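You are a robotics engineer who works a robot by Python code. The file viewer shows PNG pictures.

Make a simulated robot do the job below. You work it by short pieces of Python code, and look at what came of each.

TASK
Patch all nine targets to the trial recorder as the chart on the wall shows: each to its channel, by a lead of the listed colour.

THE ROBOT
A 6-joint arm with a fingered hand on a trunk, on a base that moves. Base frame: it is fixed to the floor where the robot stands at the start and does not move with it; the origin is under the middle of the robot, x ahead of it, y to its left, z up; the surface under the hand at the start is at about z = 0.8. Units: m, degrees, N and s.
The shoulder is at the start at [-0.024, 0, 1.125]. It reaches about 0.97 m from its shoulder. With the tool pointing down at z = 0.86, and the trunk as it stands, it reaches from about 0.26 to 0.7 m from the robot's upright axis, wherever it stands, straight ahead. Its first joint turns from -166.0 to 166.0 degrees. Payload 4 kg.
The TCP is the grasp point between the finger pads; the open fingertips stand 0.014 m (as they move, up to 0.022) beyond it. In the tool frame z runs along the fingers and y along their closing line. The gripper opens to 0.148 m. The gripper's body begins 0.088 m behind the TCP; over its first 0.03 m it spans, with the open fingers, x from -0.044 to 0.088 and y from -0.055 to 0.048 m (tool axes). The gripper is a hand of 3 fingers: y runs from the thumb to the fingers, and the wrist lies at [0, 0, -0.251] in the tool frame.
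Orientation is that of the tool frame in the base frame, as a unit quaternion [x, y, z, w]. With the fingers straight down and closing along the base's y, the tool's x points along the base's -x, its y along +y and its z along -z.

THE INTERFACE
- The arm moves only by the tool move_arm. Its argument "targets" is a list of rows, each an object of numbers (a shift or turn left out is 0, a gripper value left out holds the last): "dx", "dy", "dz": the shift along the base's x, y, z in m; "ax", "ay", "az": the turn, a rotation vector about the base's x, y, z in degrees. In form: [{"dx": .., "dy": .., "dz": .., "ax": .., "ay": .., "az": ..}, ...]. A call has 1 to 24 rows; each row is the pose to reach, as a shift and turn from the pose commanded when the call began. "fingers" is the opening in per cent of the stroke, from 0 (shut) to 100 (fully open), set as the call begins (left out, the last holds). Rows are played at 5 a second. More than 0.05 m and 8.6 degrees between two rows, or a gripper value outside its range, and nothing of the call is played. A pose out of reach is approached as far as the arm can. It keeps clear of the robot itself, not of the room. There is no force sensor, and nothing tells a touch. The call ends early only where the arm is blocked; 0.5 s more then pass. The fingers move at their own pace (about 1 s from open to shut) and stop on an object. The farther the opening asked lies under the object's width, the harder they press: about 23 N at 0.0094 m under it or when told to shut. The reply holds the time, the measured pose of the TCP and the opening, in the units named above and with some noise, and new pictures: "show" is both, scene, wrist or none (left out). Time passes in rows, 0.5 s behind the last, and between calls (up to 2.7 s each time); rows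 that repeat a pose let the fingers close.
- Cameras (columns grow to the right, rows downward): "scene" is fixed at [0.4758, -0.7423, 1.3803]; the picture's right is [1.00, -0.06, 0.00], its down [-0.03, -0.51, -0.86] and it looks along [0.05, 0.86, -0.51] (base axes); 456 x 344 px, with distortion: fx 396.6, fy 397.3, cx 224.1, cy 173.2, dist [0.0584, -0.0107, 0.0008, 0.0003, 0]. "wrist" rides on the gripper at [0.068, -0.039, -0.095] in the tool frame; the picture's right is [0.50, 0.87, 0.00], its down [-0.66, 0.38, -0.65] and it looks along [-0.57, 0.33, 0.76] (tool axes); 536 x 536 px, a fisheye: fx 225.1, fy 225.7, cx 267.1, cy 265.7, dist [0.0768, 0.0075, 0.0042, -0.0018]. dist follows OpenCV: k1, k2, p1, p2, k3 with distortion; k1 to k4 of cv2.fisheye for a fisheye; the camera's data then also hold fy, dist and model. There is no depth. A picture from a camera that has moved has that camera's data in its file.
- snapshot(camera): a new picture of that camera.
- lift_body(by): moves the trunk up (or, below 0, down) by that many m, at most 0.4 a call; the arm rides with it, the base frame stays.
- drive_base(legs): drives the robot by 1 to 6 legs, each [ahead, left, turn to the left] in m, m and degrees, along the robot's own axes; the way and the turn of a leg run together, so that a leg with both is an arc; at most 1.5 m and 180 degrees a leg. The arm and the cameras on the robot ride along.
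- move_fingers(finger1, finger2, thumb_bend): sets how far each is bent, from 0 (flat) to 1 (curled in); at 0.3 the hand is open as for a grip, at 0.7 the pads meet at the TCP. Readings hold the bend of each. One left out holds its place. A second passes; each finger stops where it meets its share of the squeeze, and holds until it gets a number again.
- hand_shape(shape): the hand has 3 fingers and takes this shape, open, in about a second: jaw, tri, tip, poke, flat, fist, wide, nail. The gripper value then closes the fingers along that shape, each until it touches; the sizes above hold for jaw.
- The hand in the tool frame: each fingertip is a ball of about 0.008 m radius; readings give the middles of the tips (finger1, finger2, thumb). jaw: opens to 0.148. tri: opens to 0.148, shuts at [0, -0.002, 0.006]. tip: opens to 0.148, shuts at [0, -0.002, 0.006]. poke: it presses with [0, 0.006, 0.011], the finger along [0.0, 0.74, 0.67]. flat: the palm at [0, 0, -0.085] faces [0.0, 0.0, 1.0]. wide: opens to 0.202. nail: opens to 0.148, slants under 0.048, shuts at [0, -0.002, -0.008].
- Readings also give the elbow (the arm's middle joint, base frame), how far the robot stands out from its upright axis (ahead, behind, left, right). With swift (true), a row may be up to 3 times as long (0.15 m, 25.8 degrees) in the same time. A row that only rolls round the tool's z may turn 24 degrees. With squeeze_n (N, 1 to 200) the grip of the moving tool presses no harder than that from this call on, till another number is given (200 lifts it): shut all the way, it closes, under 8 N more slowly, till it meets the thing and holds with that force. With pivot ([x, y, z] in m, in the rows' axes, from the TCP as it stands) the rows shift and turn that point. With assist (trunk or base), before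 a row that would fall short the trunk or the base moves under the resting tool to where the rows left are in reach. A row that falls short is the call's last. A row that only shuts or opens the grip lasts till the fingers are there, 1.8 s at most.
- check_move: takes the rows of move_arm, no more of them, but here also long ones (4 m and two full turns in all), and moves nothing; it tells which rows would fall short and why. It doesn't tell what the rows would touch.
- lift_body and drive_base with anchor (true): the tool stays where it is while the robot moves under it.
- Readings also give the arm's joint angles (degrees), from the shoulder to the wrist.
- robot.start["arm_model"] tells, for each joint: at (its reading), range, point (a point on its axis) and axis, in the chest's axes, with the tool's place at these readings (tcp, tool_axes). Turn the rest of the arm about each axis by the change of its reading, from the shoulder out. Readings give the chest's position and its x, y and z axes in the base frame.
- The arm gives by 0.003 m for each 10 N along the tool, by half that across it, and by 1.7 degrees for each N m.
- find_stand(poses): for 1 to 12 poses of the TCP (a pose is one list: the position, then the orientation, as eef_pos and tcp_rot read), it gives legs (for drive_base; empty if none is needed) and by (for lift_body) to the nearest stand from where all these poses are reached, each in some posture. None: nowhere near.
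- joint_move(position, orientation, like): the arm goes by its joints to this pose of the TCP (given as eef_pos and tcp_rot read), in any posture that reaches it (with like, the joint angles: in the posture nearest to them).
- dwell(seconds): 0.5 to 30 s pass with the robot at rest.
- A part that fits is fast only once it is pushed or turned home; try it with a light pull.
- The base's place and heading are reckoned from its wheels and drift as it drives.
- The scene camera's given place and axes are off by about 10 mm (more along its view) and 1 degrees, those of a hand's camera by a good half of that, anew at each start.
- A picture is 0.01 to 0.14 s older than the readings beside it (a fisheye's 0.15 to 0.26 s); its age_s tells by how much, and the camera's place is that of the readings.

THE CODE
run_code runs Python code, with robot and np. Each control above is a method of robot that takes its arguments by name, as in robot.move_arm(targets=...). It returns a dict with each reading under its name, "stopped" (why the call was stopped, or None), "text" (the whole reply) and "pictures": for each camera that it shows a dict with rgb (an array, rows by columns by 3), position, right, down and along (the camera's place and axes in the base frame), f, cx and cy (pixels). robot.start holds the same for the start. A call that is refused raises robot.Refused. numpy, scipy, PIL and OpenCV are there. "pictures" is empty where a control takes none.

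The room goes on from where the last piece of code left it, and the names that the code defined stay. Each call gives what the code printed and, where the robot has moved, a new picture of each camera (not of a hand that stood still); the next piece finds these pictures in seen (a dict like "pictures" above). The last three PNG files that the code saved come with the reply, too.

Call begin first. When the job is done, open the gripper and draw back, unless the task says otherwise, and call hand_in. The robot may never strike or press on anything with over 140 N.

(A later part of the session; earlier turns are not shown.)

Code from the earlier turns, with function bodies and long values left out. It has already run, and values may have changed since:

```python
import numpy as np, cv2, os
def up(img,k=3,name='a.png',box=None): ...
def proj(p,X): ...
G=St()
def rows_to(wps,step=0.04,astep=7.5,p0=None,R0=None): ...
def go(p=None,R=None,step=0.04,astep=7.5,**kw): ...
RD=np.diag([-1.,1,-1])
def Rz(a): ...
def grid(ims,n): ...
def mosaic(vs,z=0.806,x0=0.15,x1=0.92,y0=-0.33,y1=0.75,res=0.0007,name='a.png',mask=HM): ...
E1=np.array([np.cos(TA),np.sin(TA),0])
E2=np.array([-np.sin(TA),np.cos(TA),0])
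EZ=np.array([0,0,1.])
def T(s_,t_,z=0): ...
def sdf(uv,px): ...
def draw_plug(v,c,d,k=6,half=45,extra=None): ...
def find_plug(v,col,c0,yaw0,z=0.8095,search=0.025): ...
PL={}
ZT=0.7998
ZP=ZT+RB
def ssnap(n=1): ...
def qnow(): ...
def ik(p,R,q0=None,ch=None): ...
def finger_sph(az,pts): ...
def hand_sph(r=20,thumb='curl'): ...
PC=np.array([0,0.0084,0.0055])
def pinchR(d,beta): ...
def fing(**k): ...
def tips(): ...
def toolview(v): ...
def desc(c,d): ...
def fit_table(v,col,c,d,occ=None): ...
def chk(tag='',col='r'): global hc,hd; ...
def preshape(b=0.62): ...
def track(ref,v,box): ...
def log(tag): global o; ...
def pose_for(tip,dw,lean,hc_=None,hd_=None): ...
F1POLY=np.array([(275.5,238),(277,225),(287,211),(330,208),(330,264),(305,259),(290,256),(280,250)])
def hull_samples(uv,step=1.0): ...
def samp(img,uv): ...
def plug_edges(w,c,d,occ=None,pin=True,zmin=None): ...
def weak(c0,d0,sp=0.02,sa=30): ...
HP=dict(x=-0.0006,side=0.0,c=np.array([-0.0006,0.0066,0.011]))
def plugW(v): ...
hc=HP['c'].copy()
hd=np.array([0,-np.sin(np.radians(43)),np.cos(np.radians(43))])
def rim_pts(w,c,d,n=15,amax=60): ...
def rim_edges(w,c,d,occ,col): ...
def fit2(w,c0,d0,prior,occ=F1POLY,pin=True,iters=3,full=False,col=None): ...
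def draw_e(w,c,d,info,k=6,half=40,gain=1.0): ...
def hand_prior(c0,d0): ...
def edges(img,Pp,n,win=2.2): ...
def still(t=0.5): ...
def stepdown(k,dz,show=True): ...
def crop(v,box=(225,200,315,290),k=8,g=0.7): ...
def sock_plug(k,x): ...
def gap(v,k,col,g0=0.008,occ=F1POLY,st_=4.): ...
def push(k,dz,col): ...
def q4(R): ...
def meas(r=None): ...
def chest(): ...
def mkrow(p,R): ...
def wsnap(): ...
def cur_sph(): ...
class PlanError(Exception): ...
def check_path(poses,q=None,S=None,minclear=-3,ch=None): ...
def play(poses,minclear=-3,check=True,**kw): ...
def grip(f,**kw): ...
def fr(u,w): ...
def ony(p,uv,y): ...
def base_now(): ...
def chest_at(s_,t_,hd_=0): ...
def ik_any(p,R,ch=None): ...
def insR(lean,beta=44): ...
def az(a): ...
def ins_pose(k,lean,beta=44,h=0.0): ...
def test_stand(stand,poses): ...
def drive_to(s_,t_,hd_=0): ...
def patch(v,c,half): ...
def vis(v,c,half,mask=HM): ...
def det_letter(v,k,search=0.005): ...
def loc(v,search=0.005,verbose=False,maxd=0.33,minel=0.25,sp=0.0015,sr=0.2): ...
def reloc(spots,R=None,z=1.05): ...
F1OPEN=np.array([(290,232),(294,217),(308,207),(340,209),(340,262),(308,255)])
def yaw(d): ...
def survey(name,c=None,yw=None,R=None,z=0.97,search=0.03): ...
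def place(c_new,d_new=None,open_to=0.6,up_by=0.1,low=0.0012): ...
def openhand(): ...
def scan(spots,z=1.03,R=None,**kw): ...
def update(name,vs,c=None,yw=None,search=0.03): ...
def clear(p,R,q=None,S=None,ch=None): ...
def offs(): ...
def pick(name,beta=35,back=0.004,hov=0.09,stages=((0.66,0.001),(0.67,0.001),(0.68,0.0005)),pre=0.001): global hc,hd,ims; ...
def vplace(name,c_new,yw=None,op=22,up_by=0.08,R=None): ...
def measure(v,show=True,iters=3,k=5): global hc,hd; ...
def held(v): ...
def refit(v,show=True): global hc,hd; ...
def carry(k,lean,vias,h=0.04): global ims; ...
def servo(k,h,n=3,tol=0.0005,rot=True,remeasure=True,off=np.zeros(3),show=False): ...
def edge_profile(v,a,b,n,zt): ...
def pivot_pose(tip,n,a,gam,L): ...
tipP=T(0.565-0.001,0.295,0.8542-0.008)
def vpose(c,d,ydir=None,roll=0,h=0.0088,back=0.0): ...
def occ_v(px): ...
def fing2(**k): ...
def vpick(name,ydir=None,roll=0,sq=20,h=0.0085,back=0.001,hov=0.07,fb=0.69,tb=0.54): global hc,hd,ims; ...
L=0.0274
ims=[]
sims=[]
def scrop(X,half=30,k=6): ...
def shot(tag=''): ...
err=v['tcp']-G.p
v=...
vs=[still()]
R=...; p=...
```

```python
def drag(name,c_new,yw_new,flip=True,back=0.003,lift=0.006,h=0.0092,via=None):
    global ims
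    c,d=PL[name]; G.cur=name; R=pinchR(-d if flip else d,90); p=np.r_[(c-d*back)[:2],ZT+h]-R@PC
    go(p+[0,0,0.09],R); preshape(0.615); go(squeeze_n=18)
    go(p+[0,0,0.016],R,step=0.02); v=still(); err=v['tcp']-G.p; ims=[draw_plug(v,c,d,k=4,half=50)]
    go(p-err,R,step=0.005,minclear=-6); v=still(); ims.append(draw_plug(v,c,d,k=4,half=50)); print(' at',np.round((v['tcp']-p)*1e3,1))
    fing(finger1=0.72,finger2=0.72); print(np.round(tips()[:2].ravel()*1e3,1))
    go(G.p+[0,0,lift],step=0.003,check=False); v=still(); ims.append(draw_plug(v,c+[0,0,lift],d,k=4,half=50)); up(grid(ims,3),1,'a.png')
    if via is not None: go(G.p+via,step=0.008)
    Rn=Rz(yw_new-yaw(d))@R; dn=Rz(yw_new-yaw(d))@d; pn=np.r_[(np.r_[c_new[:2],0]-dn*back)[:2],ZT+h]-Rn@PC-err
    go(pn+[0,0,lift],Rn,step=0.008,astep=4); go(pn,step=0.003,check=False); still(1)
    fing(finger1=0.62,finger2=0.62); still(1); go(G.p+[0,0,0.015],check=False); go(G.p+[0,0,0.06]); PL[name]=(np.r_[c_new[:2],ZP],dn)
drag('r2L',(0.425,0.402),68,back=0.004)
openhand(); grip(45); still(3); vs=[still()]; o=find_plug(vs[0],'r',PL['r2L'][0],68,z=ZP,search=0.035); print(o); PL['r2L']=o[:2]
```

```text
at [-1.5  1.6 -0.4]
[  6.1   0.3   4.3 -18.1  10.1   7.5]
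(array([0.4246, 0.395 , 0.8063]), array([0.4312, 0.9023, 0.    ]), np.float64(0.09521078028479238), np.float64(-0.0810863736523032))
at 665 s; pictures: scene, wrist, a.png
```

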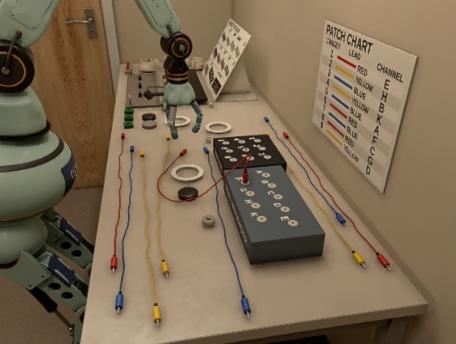

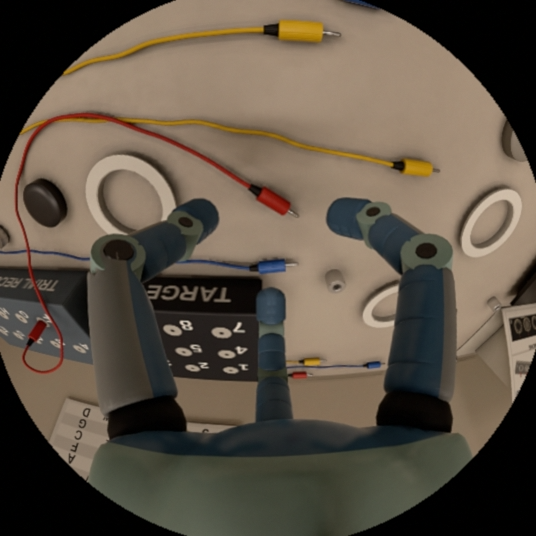

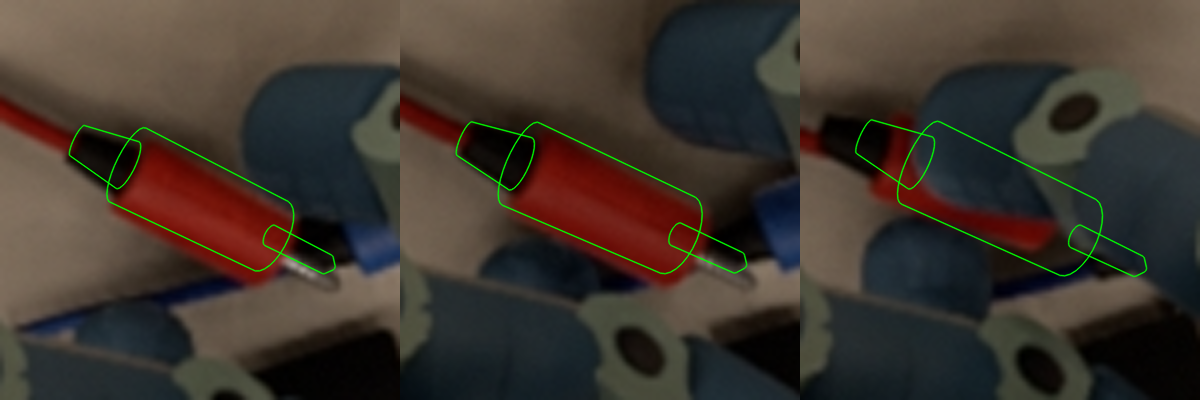

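```python
def vgrab(name,ydir=None,roll=0,op=19,sq=12,h=0.0082,back=-0.0005,hov=0.07):
    global hc,hd,ims
    col=name[0]; c,d=PL[name]; G.cur=name; ims=[]
    p,R=vpose(c,d,ydir,roll,h,back)
    if G.last['shape']!='tip': G.last=robot.hand_shape(shape='tip')
    grip(32)
    if hov: go(p+[0,0,hov],R)
    go(p+[0,0,0.02],R,step=0.02); cl=None
    for i in range(6):
        v=still(); o=fit_table(v,col,c,d)
        if o[2]>0.2: o=find_plug(v,col,c,yaw(d),z=ZP) or o
        c,d=o[:2]; px=proj(v,c)[0]
        if cl is not None and np.linalg.norm(px-cl)<0.3: break
        cl=px
    ims.append(draw_plug(v,c,d,k=4,half=50)); print(' fit',c,round(yaw(d),1),np.round(o[2:],2),i)
    if o[2]>0.22 or i==5: up(ims[-1],2,'a.png'); raise PlanError('poor fit or rolling')
    PL[name]=(c,d); p,R=vpose(c,d,ydir,roll,h,back); err=v['tcp']-G.p; grip(op)
    go(p-err+[0,0,0.013],R); go(p-err+[0,0,0.004],R,step=0.004,minclear=-8)
    if meas()[0][2]-G.p[2]>0.0028: go(G.p+[0,0,0.02],check=False); raise PlanError('blocked on the way down')
    v=still(); o=fit_table(v,col,c,d)
    if o[2]<0.2 and np.linalg.norm(o[0]-c)<0.004: c,d=o[:2]; p,R=vpose(c,d,ydir,roll,h,back)
    e=p-v['tcp']; print(' at',np.round(e*1e3,1),np.round(o[2:],2)); e[2]=np.clip(e[2],-0.0055,-0.0025)
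    go(G.p+e,R,step=0.003,check=False); v=still(); ims.append(draw_plug(v,c,d,k=4,half=50))
    hc=(c-v['tcp'])@v['Rt']; hd=d@v['Rt']
    grip(0,squeeze_n=sq); still(); print(' closed',G.last['width'],np.round(tips().ravel()*1e3,1))
    go(G.p+[0,0,0.015],step=0.004,check=False); v=still(); print(' lifted',G.last['width'],np.round(tips().ravel()*1e3,1),np.round(hc*1e3,1),np.round(hd,2))
    HP['col']=col
    ims.append(draw_plug(toolview(v),hc,hd,k=4,half=50)); up(grid(ims,3),1,'a.png'); return v
go(T(0.47,0.34,0.93),Rz(10)@RD); v=vgrab('r2L')
```

```text
fit [0.4271 0.3931 0.8063] 64.3 [0.12 0.02] 1
 at [ 3.2 -1.1 -4.6] [0.12 0.33]
 closed 0.0191 [ 11.7   8.6   4.3  -7.7   7.4   3.9   0.5 -17.3   6.5]
 lifted 0.0184 [ 11.8   8.    4.4  -9.    5.8   3.3   0.5 -17.3   6.5] [ 0.  -3.6  8.7] [-1.  0. -0.]
at 679 s; pictures: scene, wrist, a.png
```

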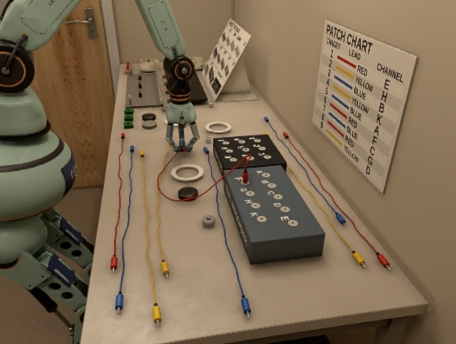

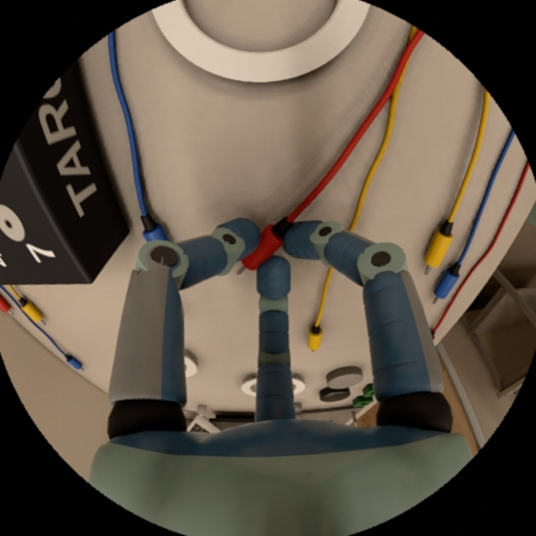

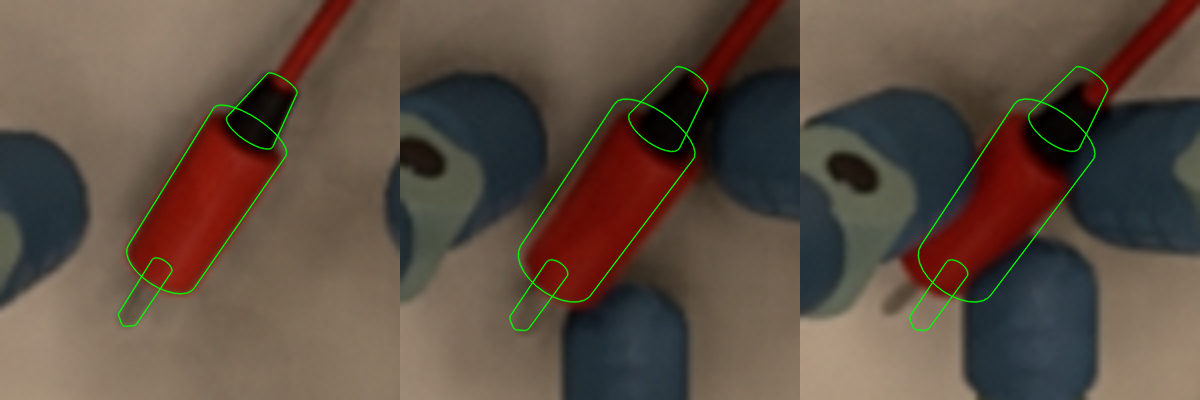

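```python
go(G.p+[0,0,-0.0148],step=0.004,check=False); grip(32); go(G.p+[0,0,0.02],check=False); still(3)
o=find_plug(still(),'r',PL['r2L'][0],64,z=ZP); print(o); PL['r2L']=o[:2]
VC=np.array([0,-0.0095,0.006])
def vgrab(name,ydir=None,roll=0,sq=12,h=0.0082,back=0.0,hov=0.07,fb=0.675,tb=0.56,close='grip'):
    global hc,hd,ims
    col=name[0]; c,d=PL[name]; G.cur=name; ims=[]
    p,R=vpose(c,d,ydir,roll,h,back)
    if G.last['shape']!='tip': G.last=robot.hand_shape(shape='tip')
    grip(34)
    if hov: go(p+[0,0,hov],R)
    go(p+[0,0,0.016],R,step=0.02); cl=None
    for i in range(6):
        v=still(); o=fit_table(v,col,c,d)
        if o[2]>0.2: o=find_plug(v,col,c,yaw(d),z=ZP) or o
        c,d=o[:2]; px=proj(v,c)[0]
        if cl is not None and np.linalg.norm(px-cl)<0.3: break
        cl=px
    ims.append(draw_plug(v,c,d,k=4,half=50)); print(' fit',c,round(yaw(d),1),np.round(o[2:],2),i)
    if o[2]>0.22 or i==5: up(ims[-1],2,'a.png'); raise PlanError('poor fit or rolling')
    PL[name]=(c,d); p,R=vpose(c,d,ydir,roll,h,back); err=v['tcp']-G.p; fing2(finger1=fb,finger2=fb,thumb_bend=tb)
    side=R[:,1]*np.array([1,1,0])*0.003
    go(p-err+side+[0,0,0.014],R); go(p-err+side+[0,0,0.003],R,step=0.004,minclear=-8)
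    if meas()[0][2]-G.p[2]>0.0028: go(G.p+[0,0,0.02],check=False); raise PlanError('blocked on the way down')
    v=still(); o=fit_table(v,col,c,d); ims.append(draw_plug(v,*o[:2],k=4,half=50))
    if o[2]<0.2 and np.linalg.norm(o[0]-c)<0.005: c,d=o[:2]; p,R=vpose(c,d,ydir,roll,h,back)
    e=p-v['tcp']; print(' at',np.round((e+side)*1e3,1),np.round(o[2:],2),np.round(tips().ravel()*1e3,1)); e[2]=np.clip(e[2],-0.0045,-0.0015)
    go(G.p+e,R,step=0.003,check=False); v=still(); ims.append(draw_plug(v,c,d,k=4,half=50))
    hc=(c-v['tcp'])@v['Rt']; hd=d@v['Rt']
    grip(0,squeeze_n=sq); still(); print(' closed',G.last['width'],np.round(tips().ravel()*1e3,1))
    go(G.p+[0,0,0.015],step=0.004,check=False); v=still(); print(' lifted',G.last['width'],np.round(tips().ravel()*1e3,1),np.round(hc*1e3,1),np.round(hd,2))
    HP['col']=col; hc[1]=(tips()[2,1]+tips()[:2,1].mean())/2
    ims.append(draw_plug(toolview(v),hc,hd,k=4,half=50)); up(grid(ims,4),1,'a.png'); return v
v=vgrab('r2L',hov=0)
```

```text
(array([0.4307, 0.3956, 0.8063]), array([0.545 , 0.8384, 0.    ]), np.float64(0.11142992998467846), np.float64(-0.01778162046984147))
 fit [0.4291 0.3952 0.8063] 56.9 [0.12 0.1 ] 1
 at [ 0.  -0.5 -1.9] [0.13 0.23] [ 11.9   6.5   7.  -12.1   7.1   6.1   0.5 -34.6   6.1]
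 closed 0.0109 [  5.2   2.1   7.4  -4.5   2.5   6.5  -0.3 -22.3   5.9]
 lifted 0.0109 [  5.2   2.1   7.4  -4.5   2.5   6.5  -0.3 -22.3   5.9] [  1.4 -10.6   7.9] [-1.  0.  0.]
at 697 s; pictures: scene, wrist, a.png
```

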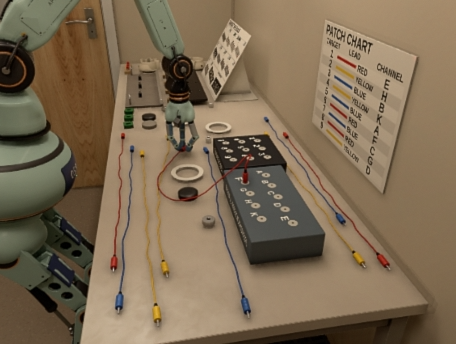

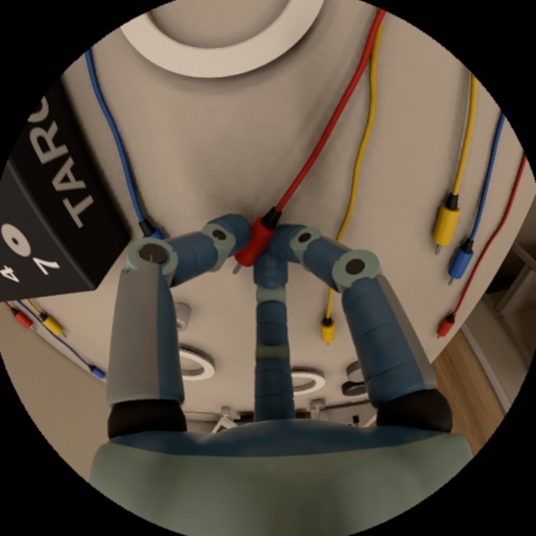

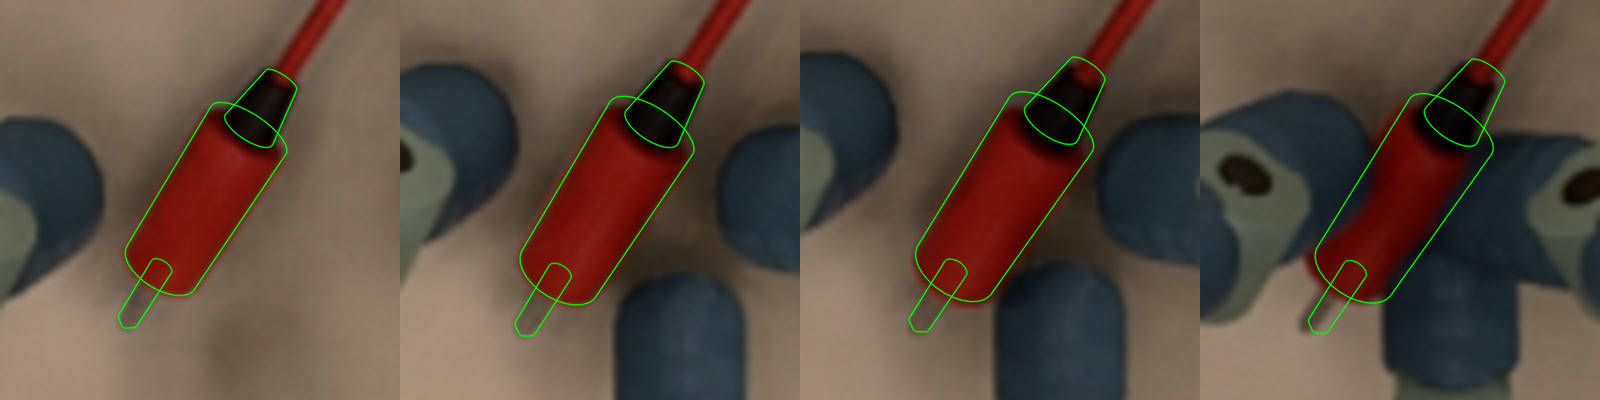

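```python
GC=np.array([0,-0.010,0.0075]); ims=[]; sims=[]
def lean_pose(gc,n,gam):
    y=np.cross(EZ,n); g=np.radians(gam); z=-EZ*np.cos(g)-n*np.sin(g); R=np.array([np.cross(y,z),y,z]).T; return gc-R@GC,R
G.S=hand_sph(6,'same')
def cur_sph():
    t=tips(); r=np.hypot(t[:,0],t[:,1])*1e3; S=hand_sph(20,'curl'); out=[]
    for i,a in enumerate((30,150,270)):
        if G.last['bend'][i]>0.85: f=[(38,-92),(22,-40),(-10,-30),(-29,-38)]
        elif r[i]>45: k=(r[i]-45)/37; f=[(38,-92),(66-2*k,-40),(49+26*k,-14),(r[i],6)]
        else: f=[(38,-92),(43+(r[i]-8.7)*0.65,-37),(20+(r[i]-8.7)*0.8,-13),(r[i],6)]
        out+=finger_sph(a,f)
    S[:30]=np.array(out); return S
gc=T(0.582,0.315,0.8542+0.019)
p,R=lean_pose(gc-[0,0,0.007],E1,-50); print(clear(p,R,S=cur_sph()),ik_any(p,R))
p,R=lean_pose(gc-[0,0,0.007],az(60),-50); print(clear(p,R,S=cur_sph()),ik_any(p,R),qnow())
```

```text
{'tar': (1, 9), 'c2': (50, 43), 'table': (57, 4), 'c3': (73, 4)} (array([-11.5982,  35.5038, 134.4782,  13.3641, -47.7078, -92.714 ]), np.float64(3.050711245949003e-09))
{'tar': (1, 9), 'rec': (53, 43), 'c2': (53, 43), 'table': (57, 4)} (array([ 14.017 ,  39.8898, 116.7714,  92.5746,  49.133 , 111.2706]), np.float64(8.77107494976343e-06)) [ -12.3   32.1  120.6   -4.7   20.  -123.6]
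at 697 s; pictures: none, as the robot has not moved
```

```python
def qpath(poses,q=None,ch=None):
    q=qnow() if q is None else q; out=[]
    for p,R in poses:
        q,e=ik(p,R,q,ch); out.append(np.r_[q,e])
    return np.array(out)
for a in (-10,0,5,10,20):
    n=az(a); wps=[(G.p+[0,0,0.07],G.R),lean_pose(gc+[0,0,0.02],n,0),lean_pose(gc+[0,0,0.01],n,-50)]
    Q=qpath(rows_to(wps,0.02,3)); print(a,np.round(Q[-18::3,3:6]).tolist(),round(np.abs(np.diff(Q[:,:6],axis=0)).max()),Q[:,6].max().round(3))
```

```text
-10 [[-1.0, 42.0, -71.0], [-8.0, 29.0, -64.0], [-27.0, 16.0, -45.0], [-87.0, 11.0, 17.0], [-133.0, 21.0, 63.0], [-145.0, 35.0, 78.0]] 26 0.0
0 [[-1.0, 42.0, -81.0], [-5.0, 28.0, -78.0], [-16.0, 14.0, -66.0], [-107.0, 6.0, 25.0], [-157.0, 19.0, 76.0], [-164.0, 35.0, 84.0]] 52 0.012
5 [[-1.0, 41.0, -86.0], [-3.0, 27.0, -85.0], [-9.0, 13.0, -79.0], [-131.0, 3.0, 43.0], [-164.0, 18.0, 83.0], [-164.0, 35.0, 87.0]] 94 0.065
10 [[-1.0, 41.0, -91.0], [-1.0, 27.0, -92.0], [-0.0, 13.0, -93.0], [-15.0, -2.0, -78.0], [-4.0, -18.0, -89.0], [-4.0, -34.0, -90.0]] 22 0.0
20 [[-2.0, 41.0, -101.0], [3.0, 27.0, -106.0], [16.0, 14.0, -119.0], [99.0, 7.0, -172.0], [149.0, 19.0, -172.0], [157.0, 34.0, -172.0]] 43 0.501
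at 697 s; pictures: none, as the robot has not moved
```

```python
L=0.0272; ims=[]; sims=[]
tipP=T(0.565-0.0015,0.295,0.8542-0.007)
p,R=pivot_pose(tipP-E1*0.006,E1,45,45,L)
go(G.p+[0,0,0.07],step=0.02); go(p+[0,0,0.04],R,step=0.02,astep=5); go(p,R,step=0.01); v=shot('start'); err=v['tcp']-G.p
for a in (45,52,60,68):
    p,R=pivot_pose(tipP,E1,a,45,L); go(p-err,R,step=0.0015,astep=2); v=shot(a)
    if tips()[2,1]>-0.012: break
up(np.vstack([np.hstack(ims),np.hstack(sims)]),0.85,'a.png')
```

```text
start [  5.2   2.1   7.4  -4.5   2.5   6.5  -0.3 -22.3   5.9] [0.71, 0.71, 0.62] err [-0.3  1.8 -0.5] 7
45 [  5.2   2.1   7.4  -4.5   2.5   6.5  -0.3 -22.3   5.9] [0.71, 0.71, 0.62] err [-0.5  1.8 -0.3] 7
52 [  5.2   2.1   7.4  -4.5   2.5   6.5  -0.3 -22.3   5.9] [0.71, 0.71, 0.62] err [-0.5  1.2 -0.1] 8
60 [  5.2   2.1   7.4  -5.6   1.    5.7  -0.3 -22.3   5.9] [0.71, 0.71, 0.62] err [-0.8  1.5  0.1] 8
68 [  6.2   2.5   7.1  -5.6   1.    5.7  -0.3 -22.3   5.9] [0.71, 0.71, 0.62] err [-0.2  2.1  0.1] 8
at 710 s; pictures: scene, wrist, a.png
```

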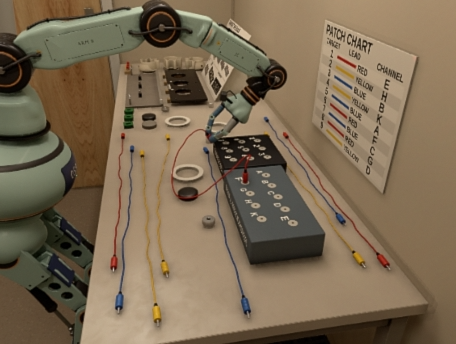

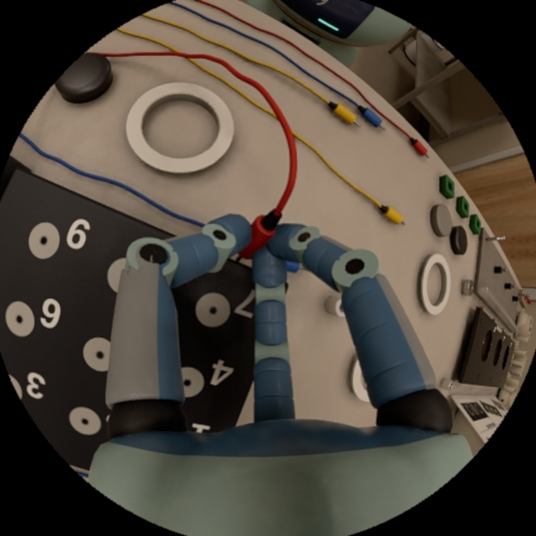

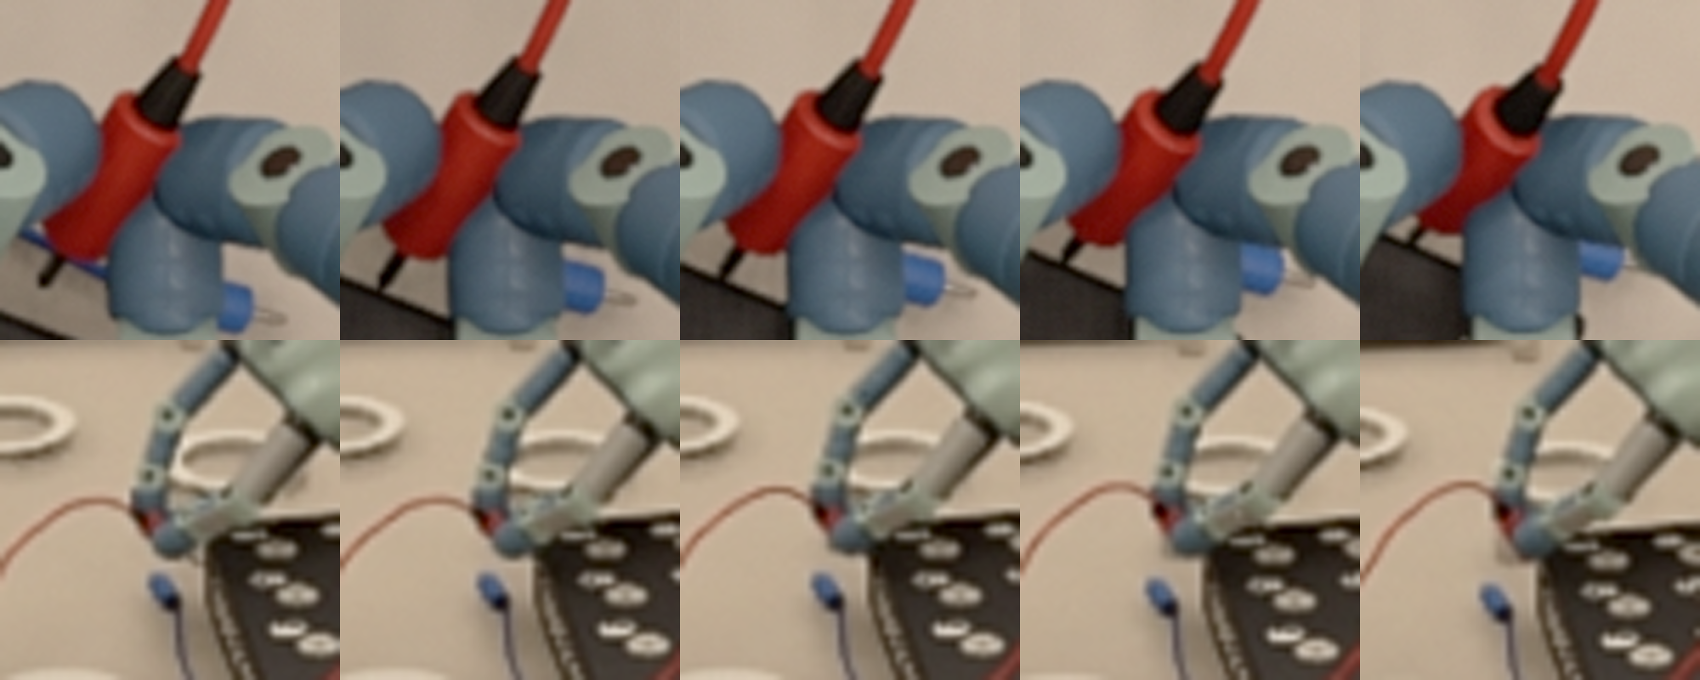

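```python
ims=[]; sims=[]
for a,g in ((78,40),(86,32),(90,20),(90,10),(90,0)):
    p,R=pivot_pose(tipP,E1,a,g,L); go(p-err,R,step=0.0015,astep=2); v=shot((a,g))
    if tips()[2,1]>-0.009: break
up(np.vstack([np.hstack(ims),np.hstack(sims)]),0.85,'a.png')
```

```text
(78, 40) [ 6.6  3.6  8.7 -7.4  4.2  6.5  0.6 -7.7  6.2] [0.69, 0.69, 0.7] err [-0.   0.8 -0.1] 10
at 711 s; pictures: scene, wrist, a.png
```

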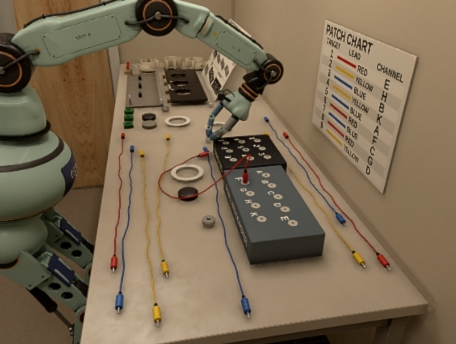

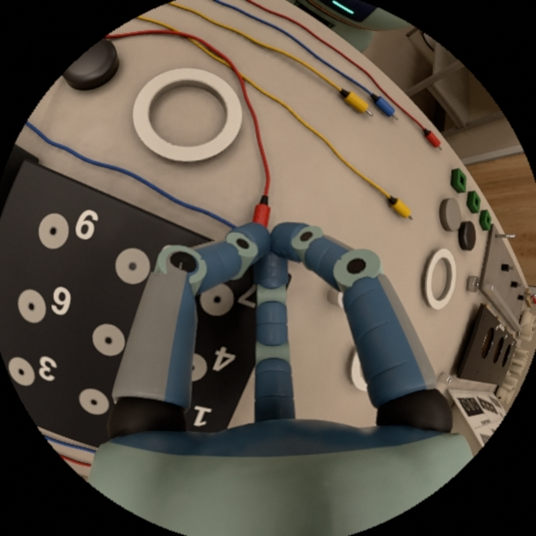

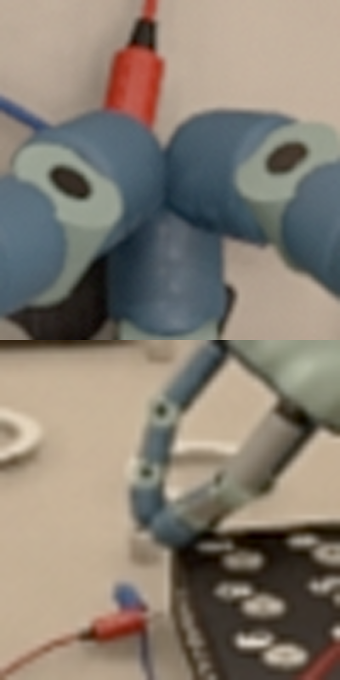

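```python
go(G.p+[-0.02,0,0.06],check=False); go(T(0.48,0.28,0.98),Rz(-23)@RD); openhand(); still(2)
vs=[still()]; update('b2L',vs); update('r2L',vs,(0.48,0.35),yw=20); m=mosaic(vs,z=ZP,x0=0.25,x1=0.7,y0=0.0,y1=0.6,res=0.0006,name='b.png')
c,d=PL['r2L']; R=pinchR(-d,90); p=np.r_[(c-d*0.004)[:2],ZT+0.009]-R@PC; print(clear(p,R,S=hand_sph(23)))
```

```text
b2L [0.4973 0.405 ] st [0.5424 0.3422] 105.6 0.11
r2L [0.4917 0.3684] st [0.5324 0.3065] 17.4 0.15
{'tar': (0, 14), 'b2L': (2, 9), 'table': (18, 7), 'c2': (46, 18)}
at 718 s; pictures: scene, wrist, b.png
```

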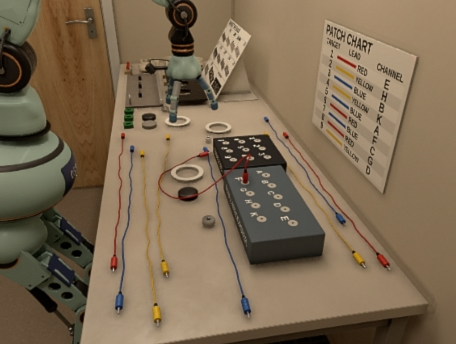

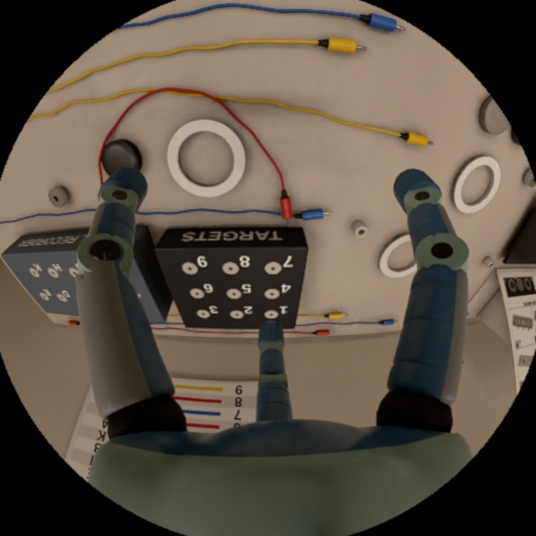

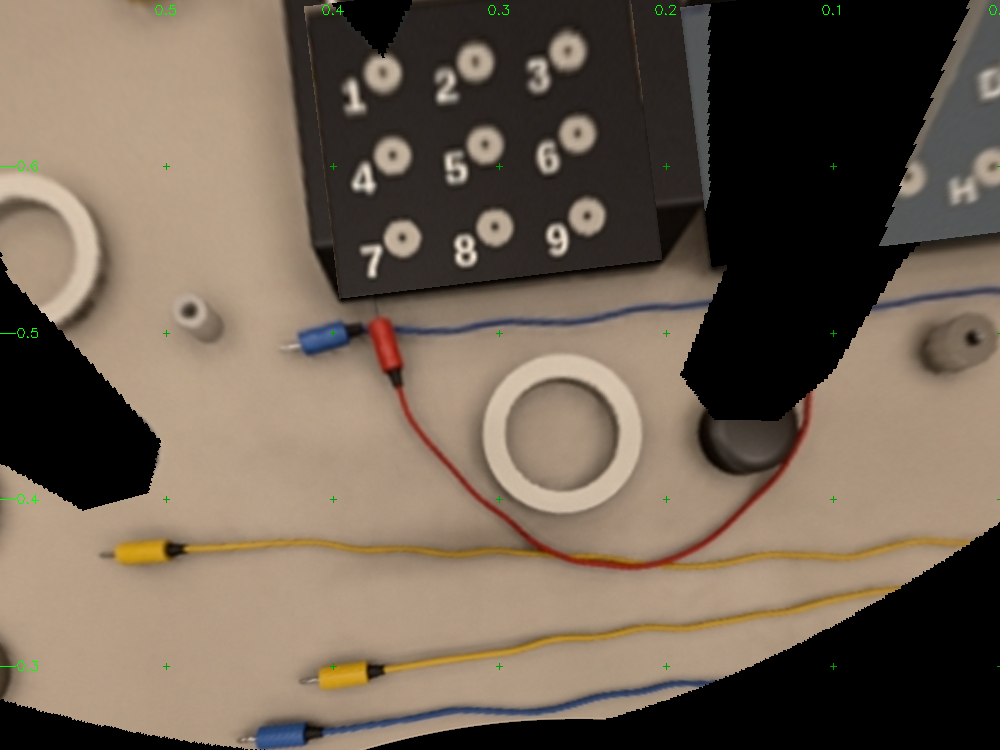

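```python
def drag(name,c_new,yw_new,flip=True,back=0.003,lift=0.006,h=0.0095,via=None,lean=0,b0=0.625,hov=0.09):
    global ims
    c,d=PL[name]; G.cur=name; R=pinchR(-d,90+lean) if flip else pinchR(d,90-lean); p=np.r_[(c-d*back)[:2],ZT+h]-R@PC
    go(p+[0,0,hov],R); preshape(b0); go(squeeze_n=20)
    go(p+[0,0,0.016],R,step=0.02); v=still(); err=v['tcp']-G.p; ims=[draw_plug(v,c,d,k=4,half=50)]
    o=fit_table(v,name[0],c,d,lambda px:sdf(F1OPEN,px)<1); print(' refit',np.round((o[0]-c)*1e3,1),np.round(o[2:],2))
    if o[2]<0.2 and np.linalg.norm(o[0]-c)<0.005: c=o[0]; p=np.r_[(c-d*back)[:2],ZT+h]-R@PC
    go(p-err,R,step=0.005,minclear=-6); v=still(); ims.append(draw_plug(v,c,d,k=4,half=50)); print(' at',np.round((v['tcp']-p)*1e3,1))
    fing(finger1=0.72,finger2=0.72); print(np.round(tips()[:2].ravel()*1e3,1))
    go(G.p+[0,0,lift],step=0.003,check=False); v=still(); ims.append(draw_plug(v,c+[0,0,lift],d,k=4,half=50)); up(grid(ims,3),1,'a.png')
    if via is not None: go(G.p+via,step=0.008)
    Rn=Rz(yw_new-yaw(d))@R; dn=Rz(yw_new-yaw(d))@d; pn=np.r_[(np.r_[c_new[:2],0]-dn*back)[:2],ZT+h]-Rn@PC-err
    go(pn+[0,0,lift],Rn,step=0.008,astep=4); go(pn,step=0.003,check=False); still(1)
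    fing(finger1=0.62,finger2=0.62); still(1); go(G.p+[0,0,0.015],check=False); go(G.p+[0,0,0.06]); PL[name]=(np.r_[c_new[:2],ZP],dn)
drag('r2L',(0.425,0.41),80,back=0.007,lean=10,via=np.array([-0.03,0.0,0]))
openhand(); grip(45); still(3); vs=[still()]; o=find_plug(vs[0],'r',PL['r2L'][0],80,z=ZP,search=0.035); print(o); PL['r2L']=o[:2]
```

```text
refit [ 1.8 -3.5  0. ] [0.28 0.86]
 at [ 0.1  0.8 -0.1]
[ 16.4   8.3   7.4 -10.7   4.6   7.3]
(array([0.4232, 0.4039, 0.8063]), array([0.566 , 0.8244, 0.    ]), np.float64(0.10990069480765932), np.float64(-0.20889833729674023))
at 748 s; pictures: scene, wrist, a.png
```

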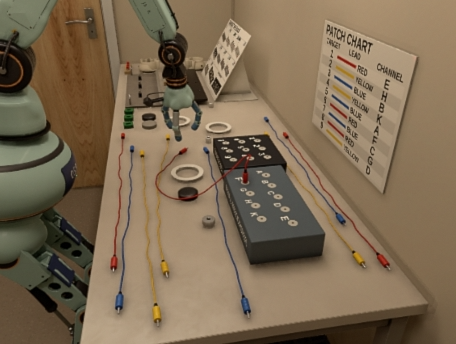

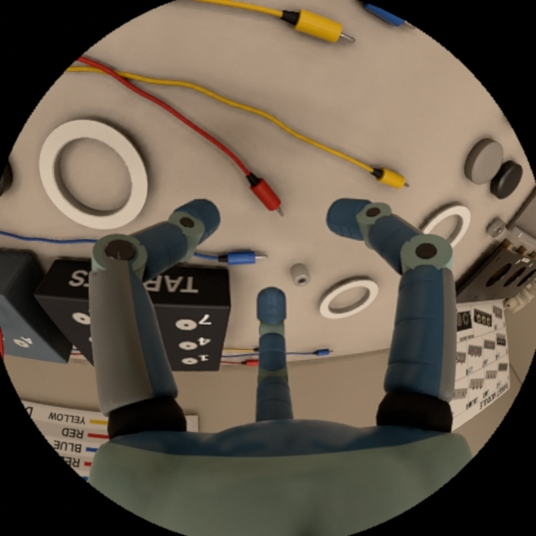

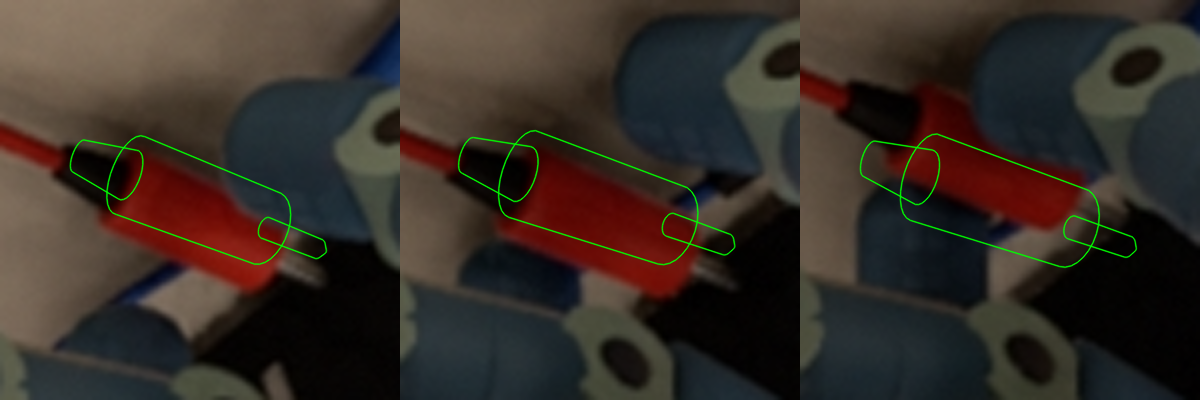

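```python
def apose(c,d,back,h,tilt=4):
    R=pinchR(-d,90-tilt); return np.r_[(c-d*back)[:2],ZT+h]-R@PCA,R
PCA=np.array([0,0.0070,0.0065])
def apick(name,back=0.005,h=0.0090,hov=0.07,sq=200,tb=0.3):
    global hc,hd,ims
    col=name[0]; c,d=PL[name]; G.cur=name; ims=[]
    p,R=apose(c,d,back,h)
    if hov: go(p+[0,0,hov],R)
    fing2(finger1=0.58,finger2=0.58,thumb_bend=tb); go(p+[0,0,0.012],R,step=0.02,squeeze_n=sq); cl=None
    for i in range(6):
        v=still(); o=fit_table(v,col,c,d)
        if o[2]>0.2: o=find_plug(v,col,c,yaw(d),z=ZP) or o
        c,d=o[:2]; px=proj(v,c)[0]
        if cl is not None and np.linalg.norm(px-cl)<0.3: break
        cl=px
    ims.append(draw_plug(v,c,d,k=4,half=50)); print(' fit',c,round(yaw(d),1),np.round(o[2:],2),i)
    if o[2]>0.22 or i==5: up(ims[-1],2,'a.png'); raise PlanError('poor fit or rolling')
    PL[name]=(c,d); p,R=apose(c,d,back,h); err=v['tcp']-G.p
    go(p-err+[0,0,0.012],R); go(p-err+[0,0,0.003],R,step=0.004,minclear=-8)
    if meas()[0][2]-G.p[2]>0.0028: go(G.p+[0,0,0.02],check=False); raise PlanError('blocked on the way down')
    fing2(finger1=0.625,finger2=0.625); v=still(); o=fit_table(v,col,c,d,lambda px:sdf(F1OPEN,px)<1)
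    if o[2]<0.2 and np.linalg.norm(o[0]-c)<0.005: c,d=o[:2]; p,R=apose(c,d,back,h)
    e=p-v['tcp']; print(' at',np.round(e*1e3,1),np.round(o[2:],2),np.round(tips()[:2].ravel()*1e3,1)); e[2]=np.clip(e[2],-0.0045,-0.0015)
    go(G.p+e,R,step=0.003,check=False); v=still(); ims.append(draw_plug(v,c,d,k=4,half=50))
    fing(finger1=0.72,finger2=0.72); v=still()
    o=fit_table(v,col,c,d,lambda px:sdf(F1POLY,px)<0.5); hc=(o[0]-v['tcp'])@v['Rt']; hd=o[1]@v['Rt']
    HP.update(x=float(tips()[:2,0].mean()),side=0.,c=hc.copy(),col=col,ss=2.5); ims.append(draw_plug(v,*o[:2],k=4,half=50))
    print(' closed',desc(hc,hd),np.round(tips()[:2].ravel()*1e3,1),'offs',offs())
    go(G.p+[0,0,0.012],step=0.004,check=False); v=still(); print(' lifted',measure(v),desc(hc,hd),np.round(tips()[:2].ravel()*1e3,1),'offs',offs())
    up(grid(ims,4),1,'a.png'); return v
v=apick('r2L')
```

```text
fit [0.4229 0.4049 0.8063] 55.5 [0.11 0.15] 1
 at [ 0.1 -0.5 -3.3] [0.13 0.37] [ 20.2  10.6   6.1 -20.3  11.1   6.1]
 closed c [2.8 9.6 9.9] tip [-3.2 36.9  8.2] beta -93.8 side -12.3 [16.3  6.4  7.5 -8.8  4.1  6.1] offs (np.float64(-3.4), np.float64(4.3))
 lifted {'n': (47, 11, 0), 'mad': 0.69, 'dil': array([-0.23, -0.26]), 'rim': None} c [ 3.7 10.6 10.4] tip [ 2.6 36.  -1.2] beta -114.5 side -2.4 [17.9  6.6  7.2 -7.9  3.7  5.5] offs (np.float64(-6.0), np.float64(3.3))
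at 761 s; pictures: scene, wrist, a.png
```

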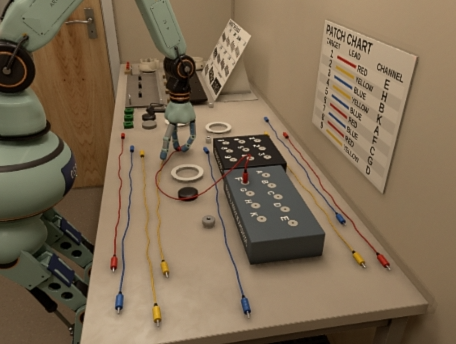

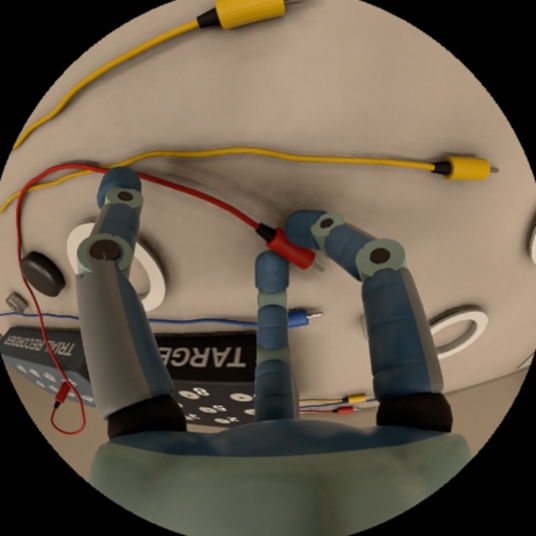

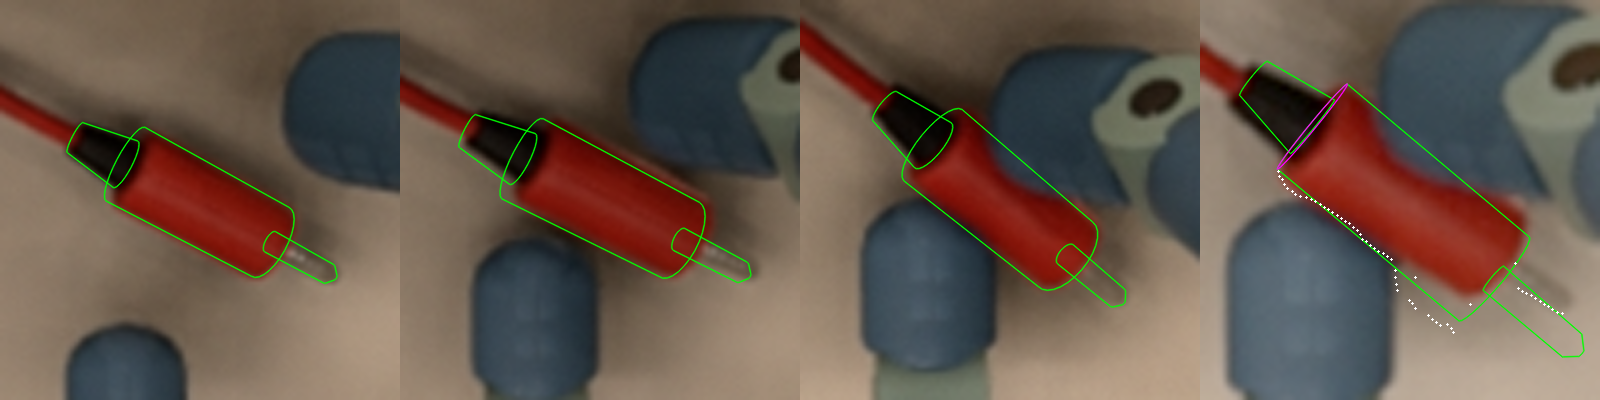

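```python
import inspect
v=wsnap(); sc=ssnap()
up(v['rgb'],2,'a.png'); up(sc['rgb'],2.5,'b.png')
```

```text
at 761 s; pictures: a.png, b.png
```

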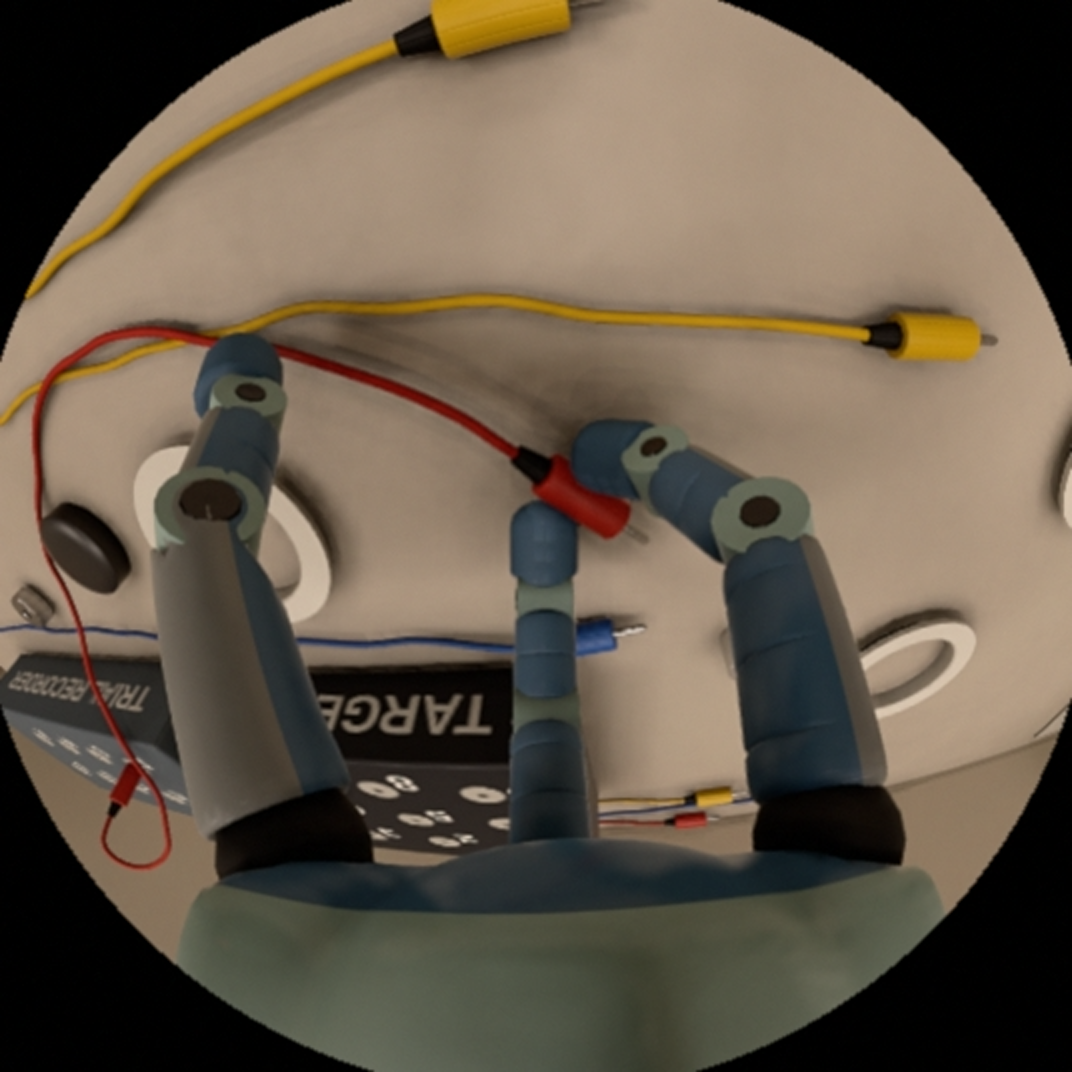

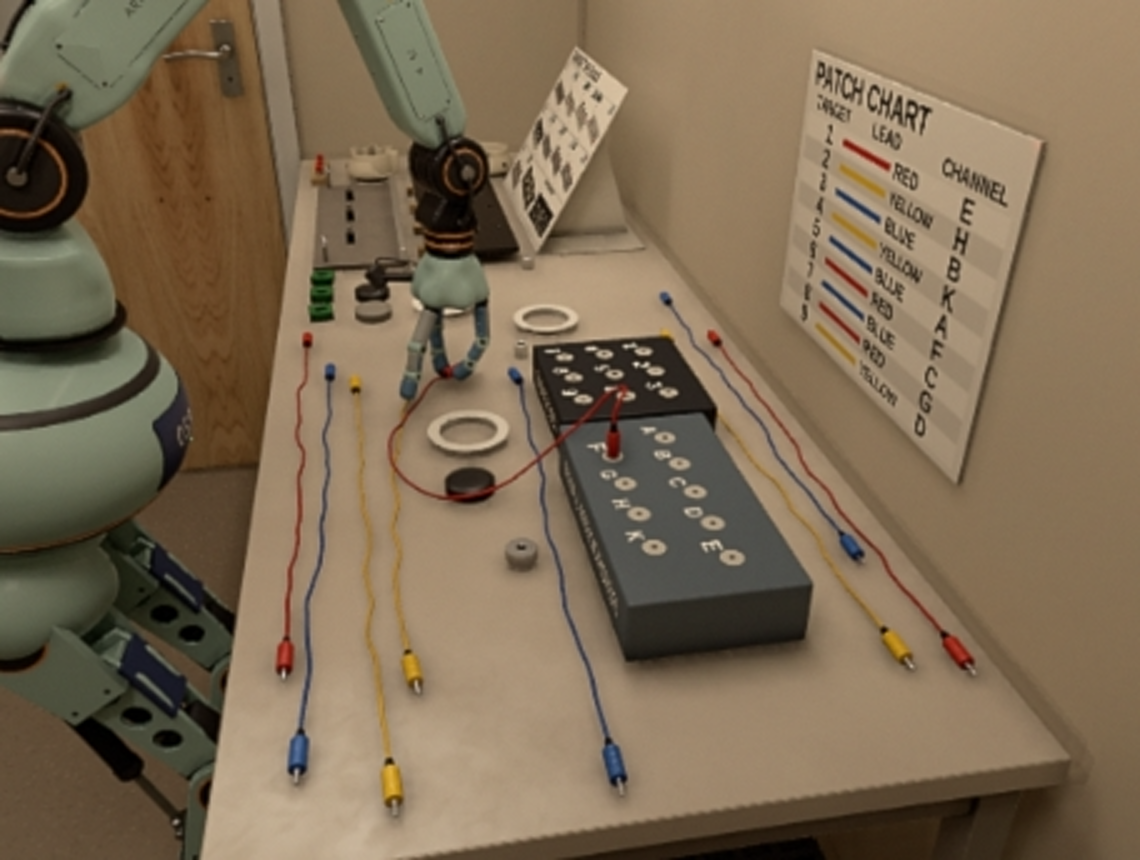

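```python
go(G.p+[0,0,-0.011],step=0.004,check=False); still(0.5)
fing2(finger1=0.62,finger2=0.62); still(1); go(G.p+[0,0,0.015],check=False); go(G.p+[0,0,0.08])
v=still(); update('r2L',[v],c=np.array([0.423,0.405]),yw=55)
G.last=robot.hand_shape(shape='nail'); ims=[]; sims=[]
for f in (40,30,22,15,8,0):
    grip(f); v=still(); print(f,G.last['width'],np.round(tips().ravel()*1e3,1),G.last['bend']); ims.append(crop(v,(170,150,390,370),2)); sims.append(scrop(G.p,half=30))
up(grid(ims,3),1,'a.png'); up(grid(sims,3),1,'b.png'); grip(40)
print(G.last['text'])
```

```text
r2L [0.4212 0.4036] st [0.4668 0.35  ] 52.4 0.1
40 0.059 [ 32.   18.7  -2.4 -31.8  18.8  -2.1   0.1 -36.8  -1. ] [0.56, 0.56, 0.46]
30 0.0436 [ 26.6  15.3  -9.1 -26.1  14.5  -7.7   0.1 -29.1  -8.4] [0.62, 0.62, 0.51]
22 0.0319 [ 20.6  12.8  -7.6 -21.2  12.3  -8.1   0.5 -24.7  -7.7] [0.66, 0.66, 0.54]
15 0.0224 [ 17.    9.   -8.1 -16.6  10.4  -8.3  -0.6 -18.7  -8.1] [0.69, 0.7, 0.57]
8 0.0112 [ 11.2   7.4  -8.6 -11.1   7.1  -7.7   0.4 -14.3  -7.8] [0.72, 0.72, 0.6]
0 0.0 [ 6.3  2.8 -7.4 -4.1  3.9 -9.1 -0.3 -4.6 -8.3] [0.75, 0.75, 0.65]
clock: 779.9
eef_pos: [0.4209, 0.3921, 0.9123]
tcp_rot: [0.296, 0.955, -0.032, -0.01]
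width: 0.0593
shape: nail
bend: [0.56, 0.56, 0.46]
fingertips: [[0.0319, 0.0188, -0.0009], [-0.0331, 0.019, -0.0012], [0.0, -0.0375, -0.0013]]
joint angles: [-13.6, 21.9, 0.0, 119.0, -6.9, 35.3, -29.3]
elbow: [0.2324, 0.3205, 1.4368]
joints allow a turn about the tool's z of: [200.0, -140.0]
trunk travel left (down, up): [-0.277, 0.04]
robot x, y, heading: [0.0513, 0.259, 6.9]
stands out: [0.465, 0.277, 0.338, 0.26]
chest position: [-0.0032, 0.2535, 1.1313]
chest axes: [[0.9843, 0.119, -0.1302], [-0.12, 0.9928, 0.0], [0.1293, 0.0156, 0.9915]]
at 780 s; pictures: scene, wrist, a.png, b.png
```

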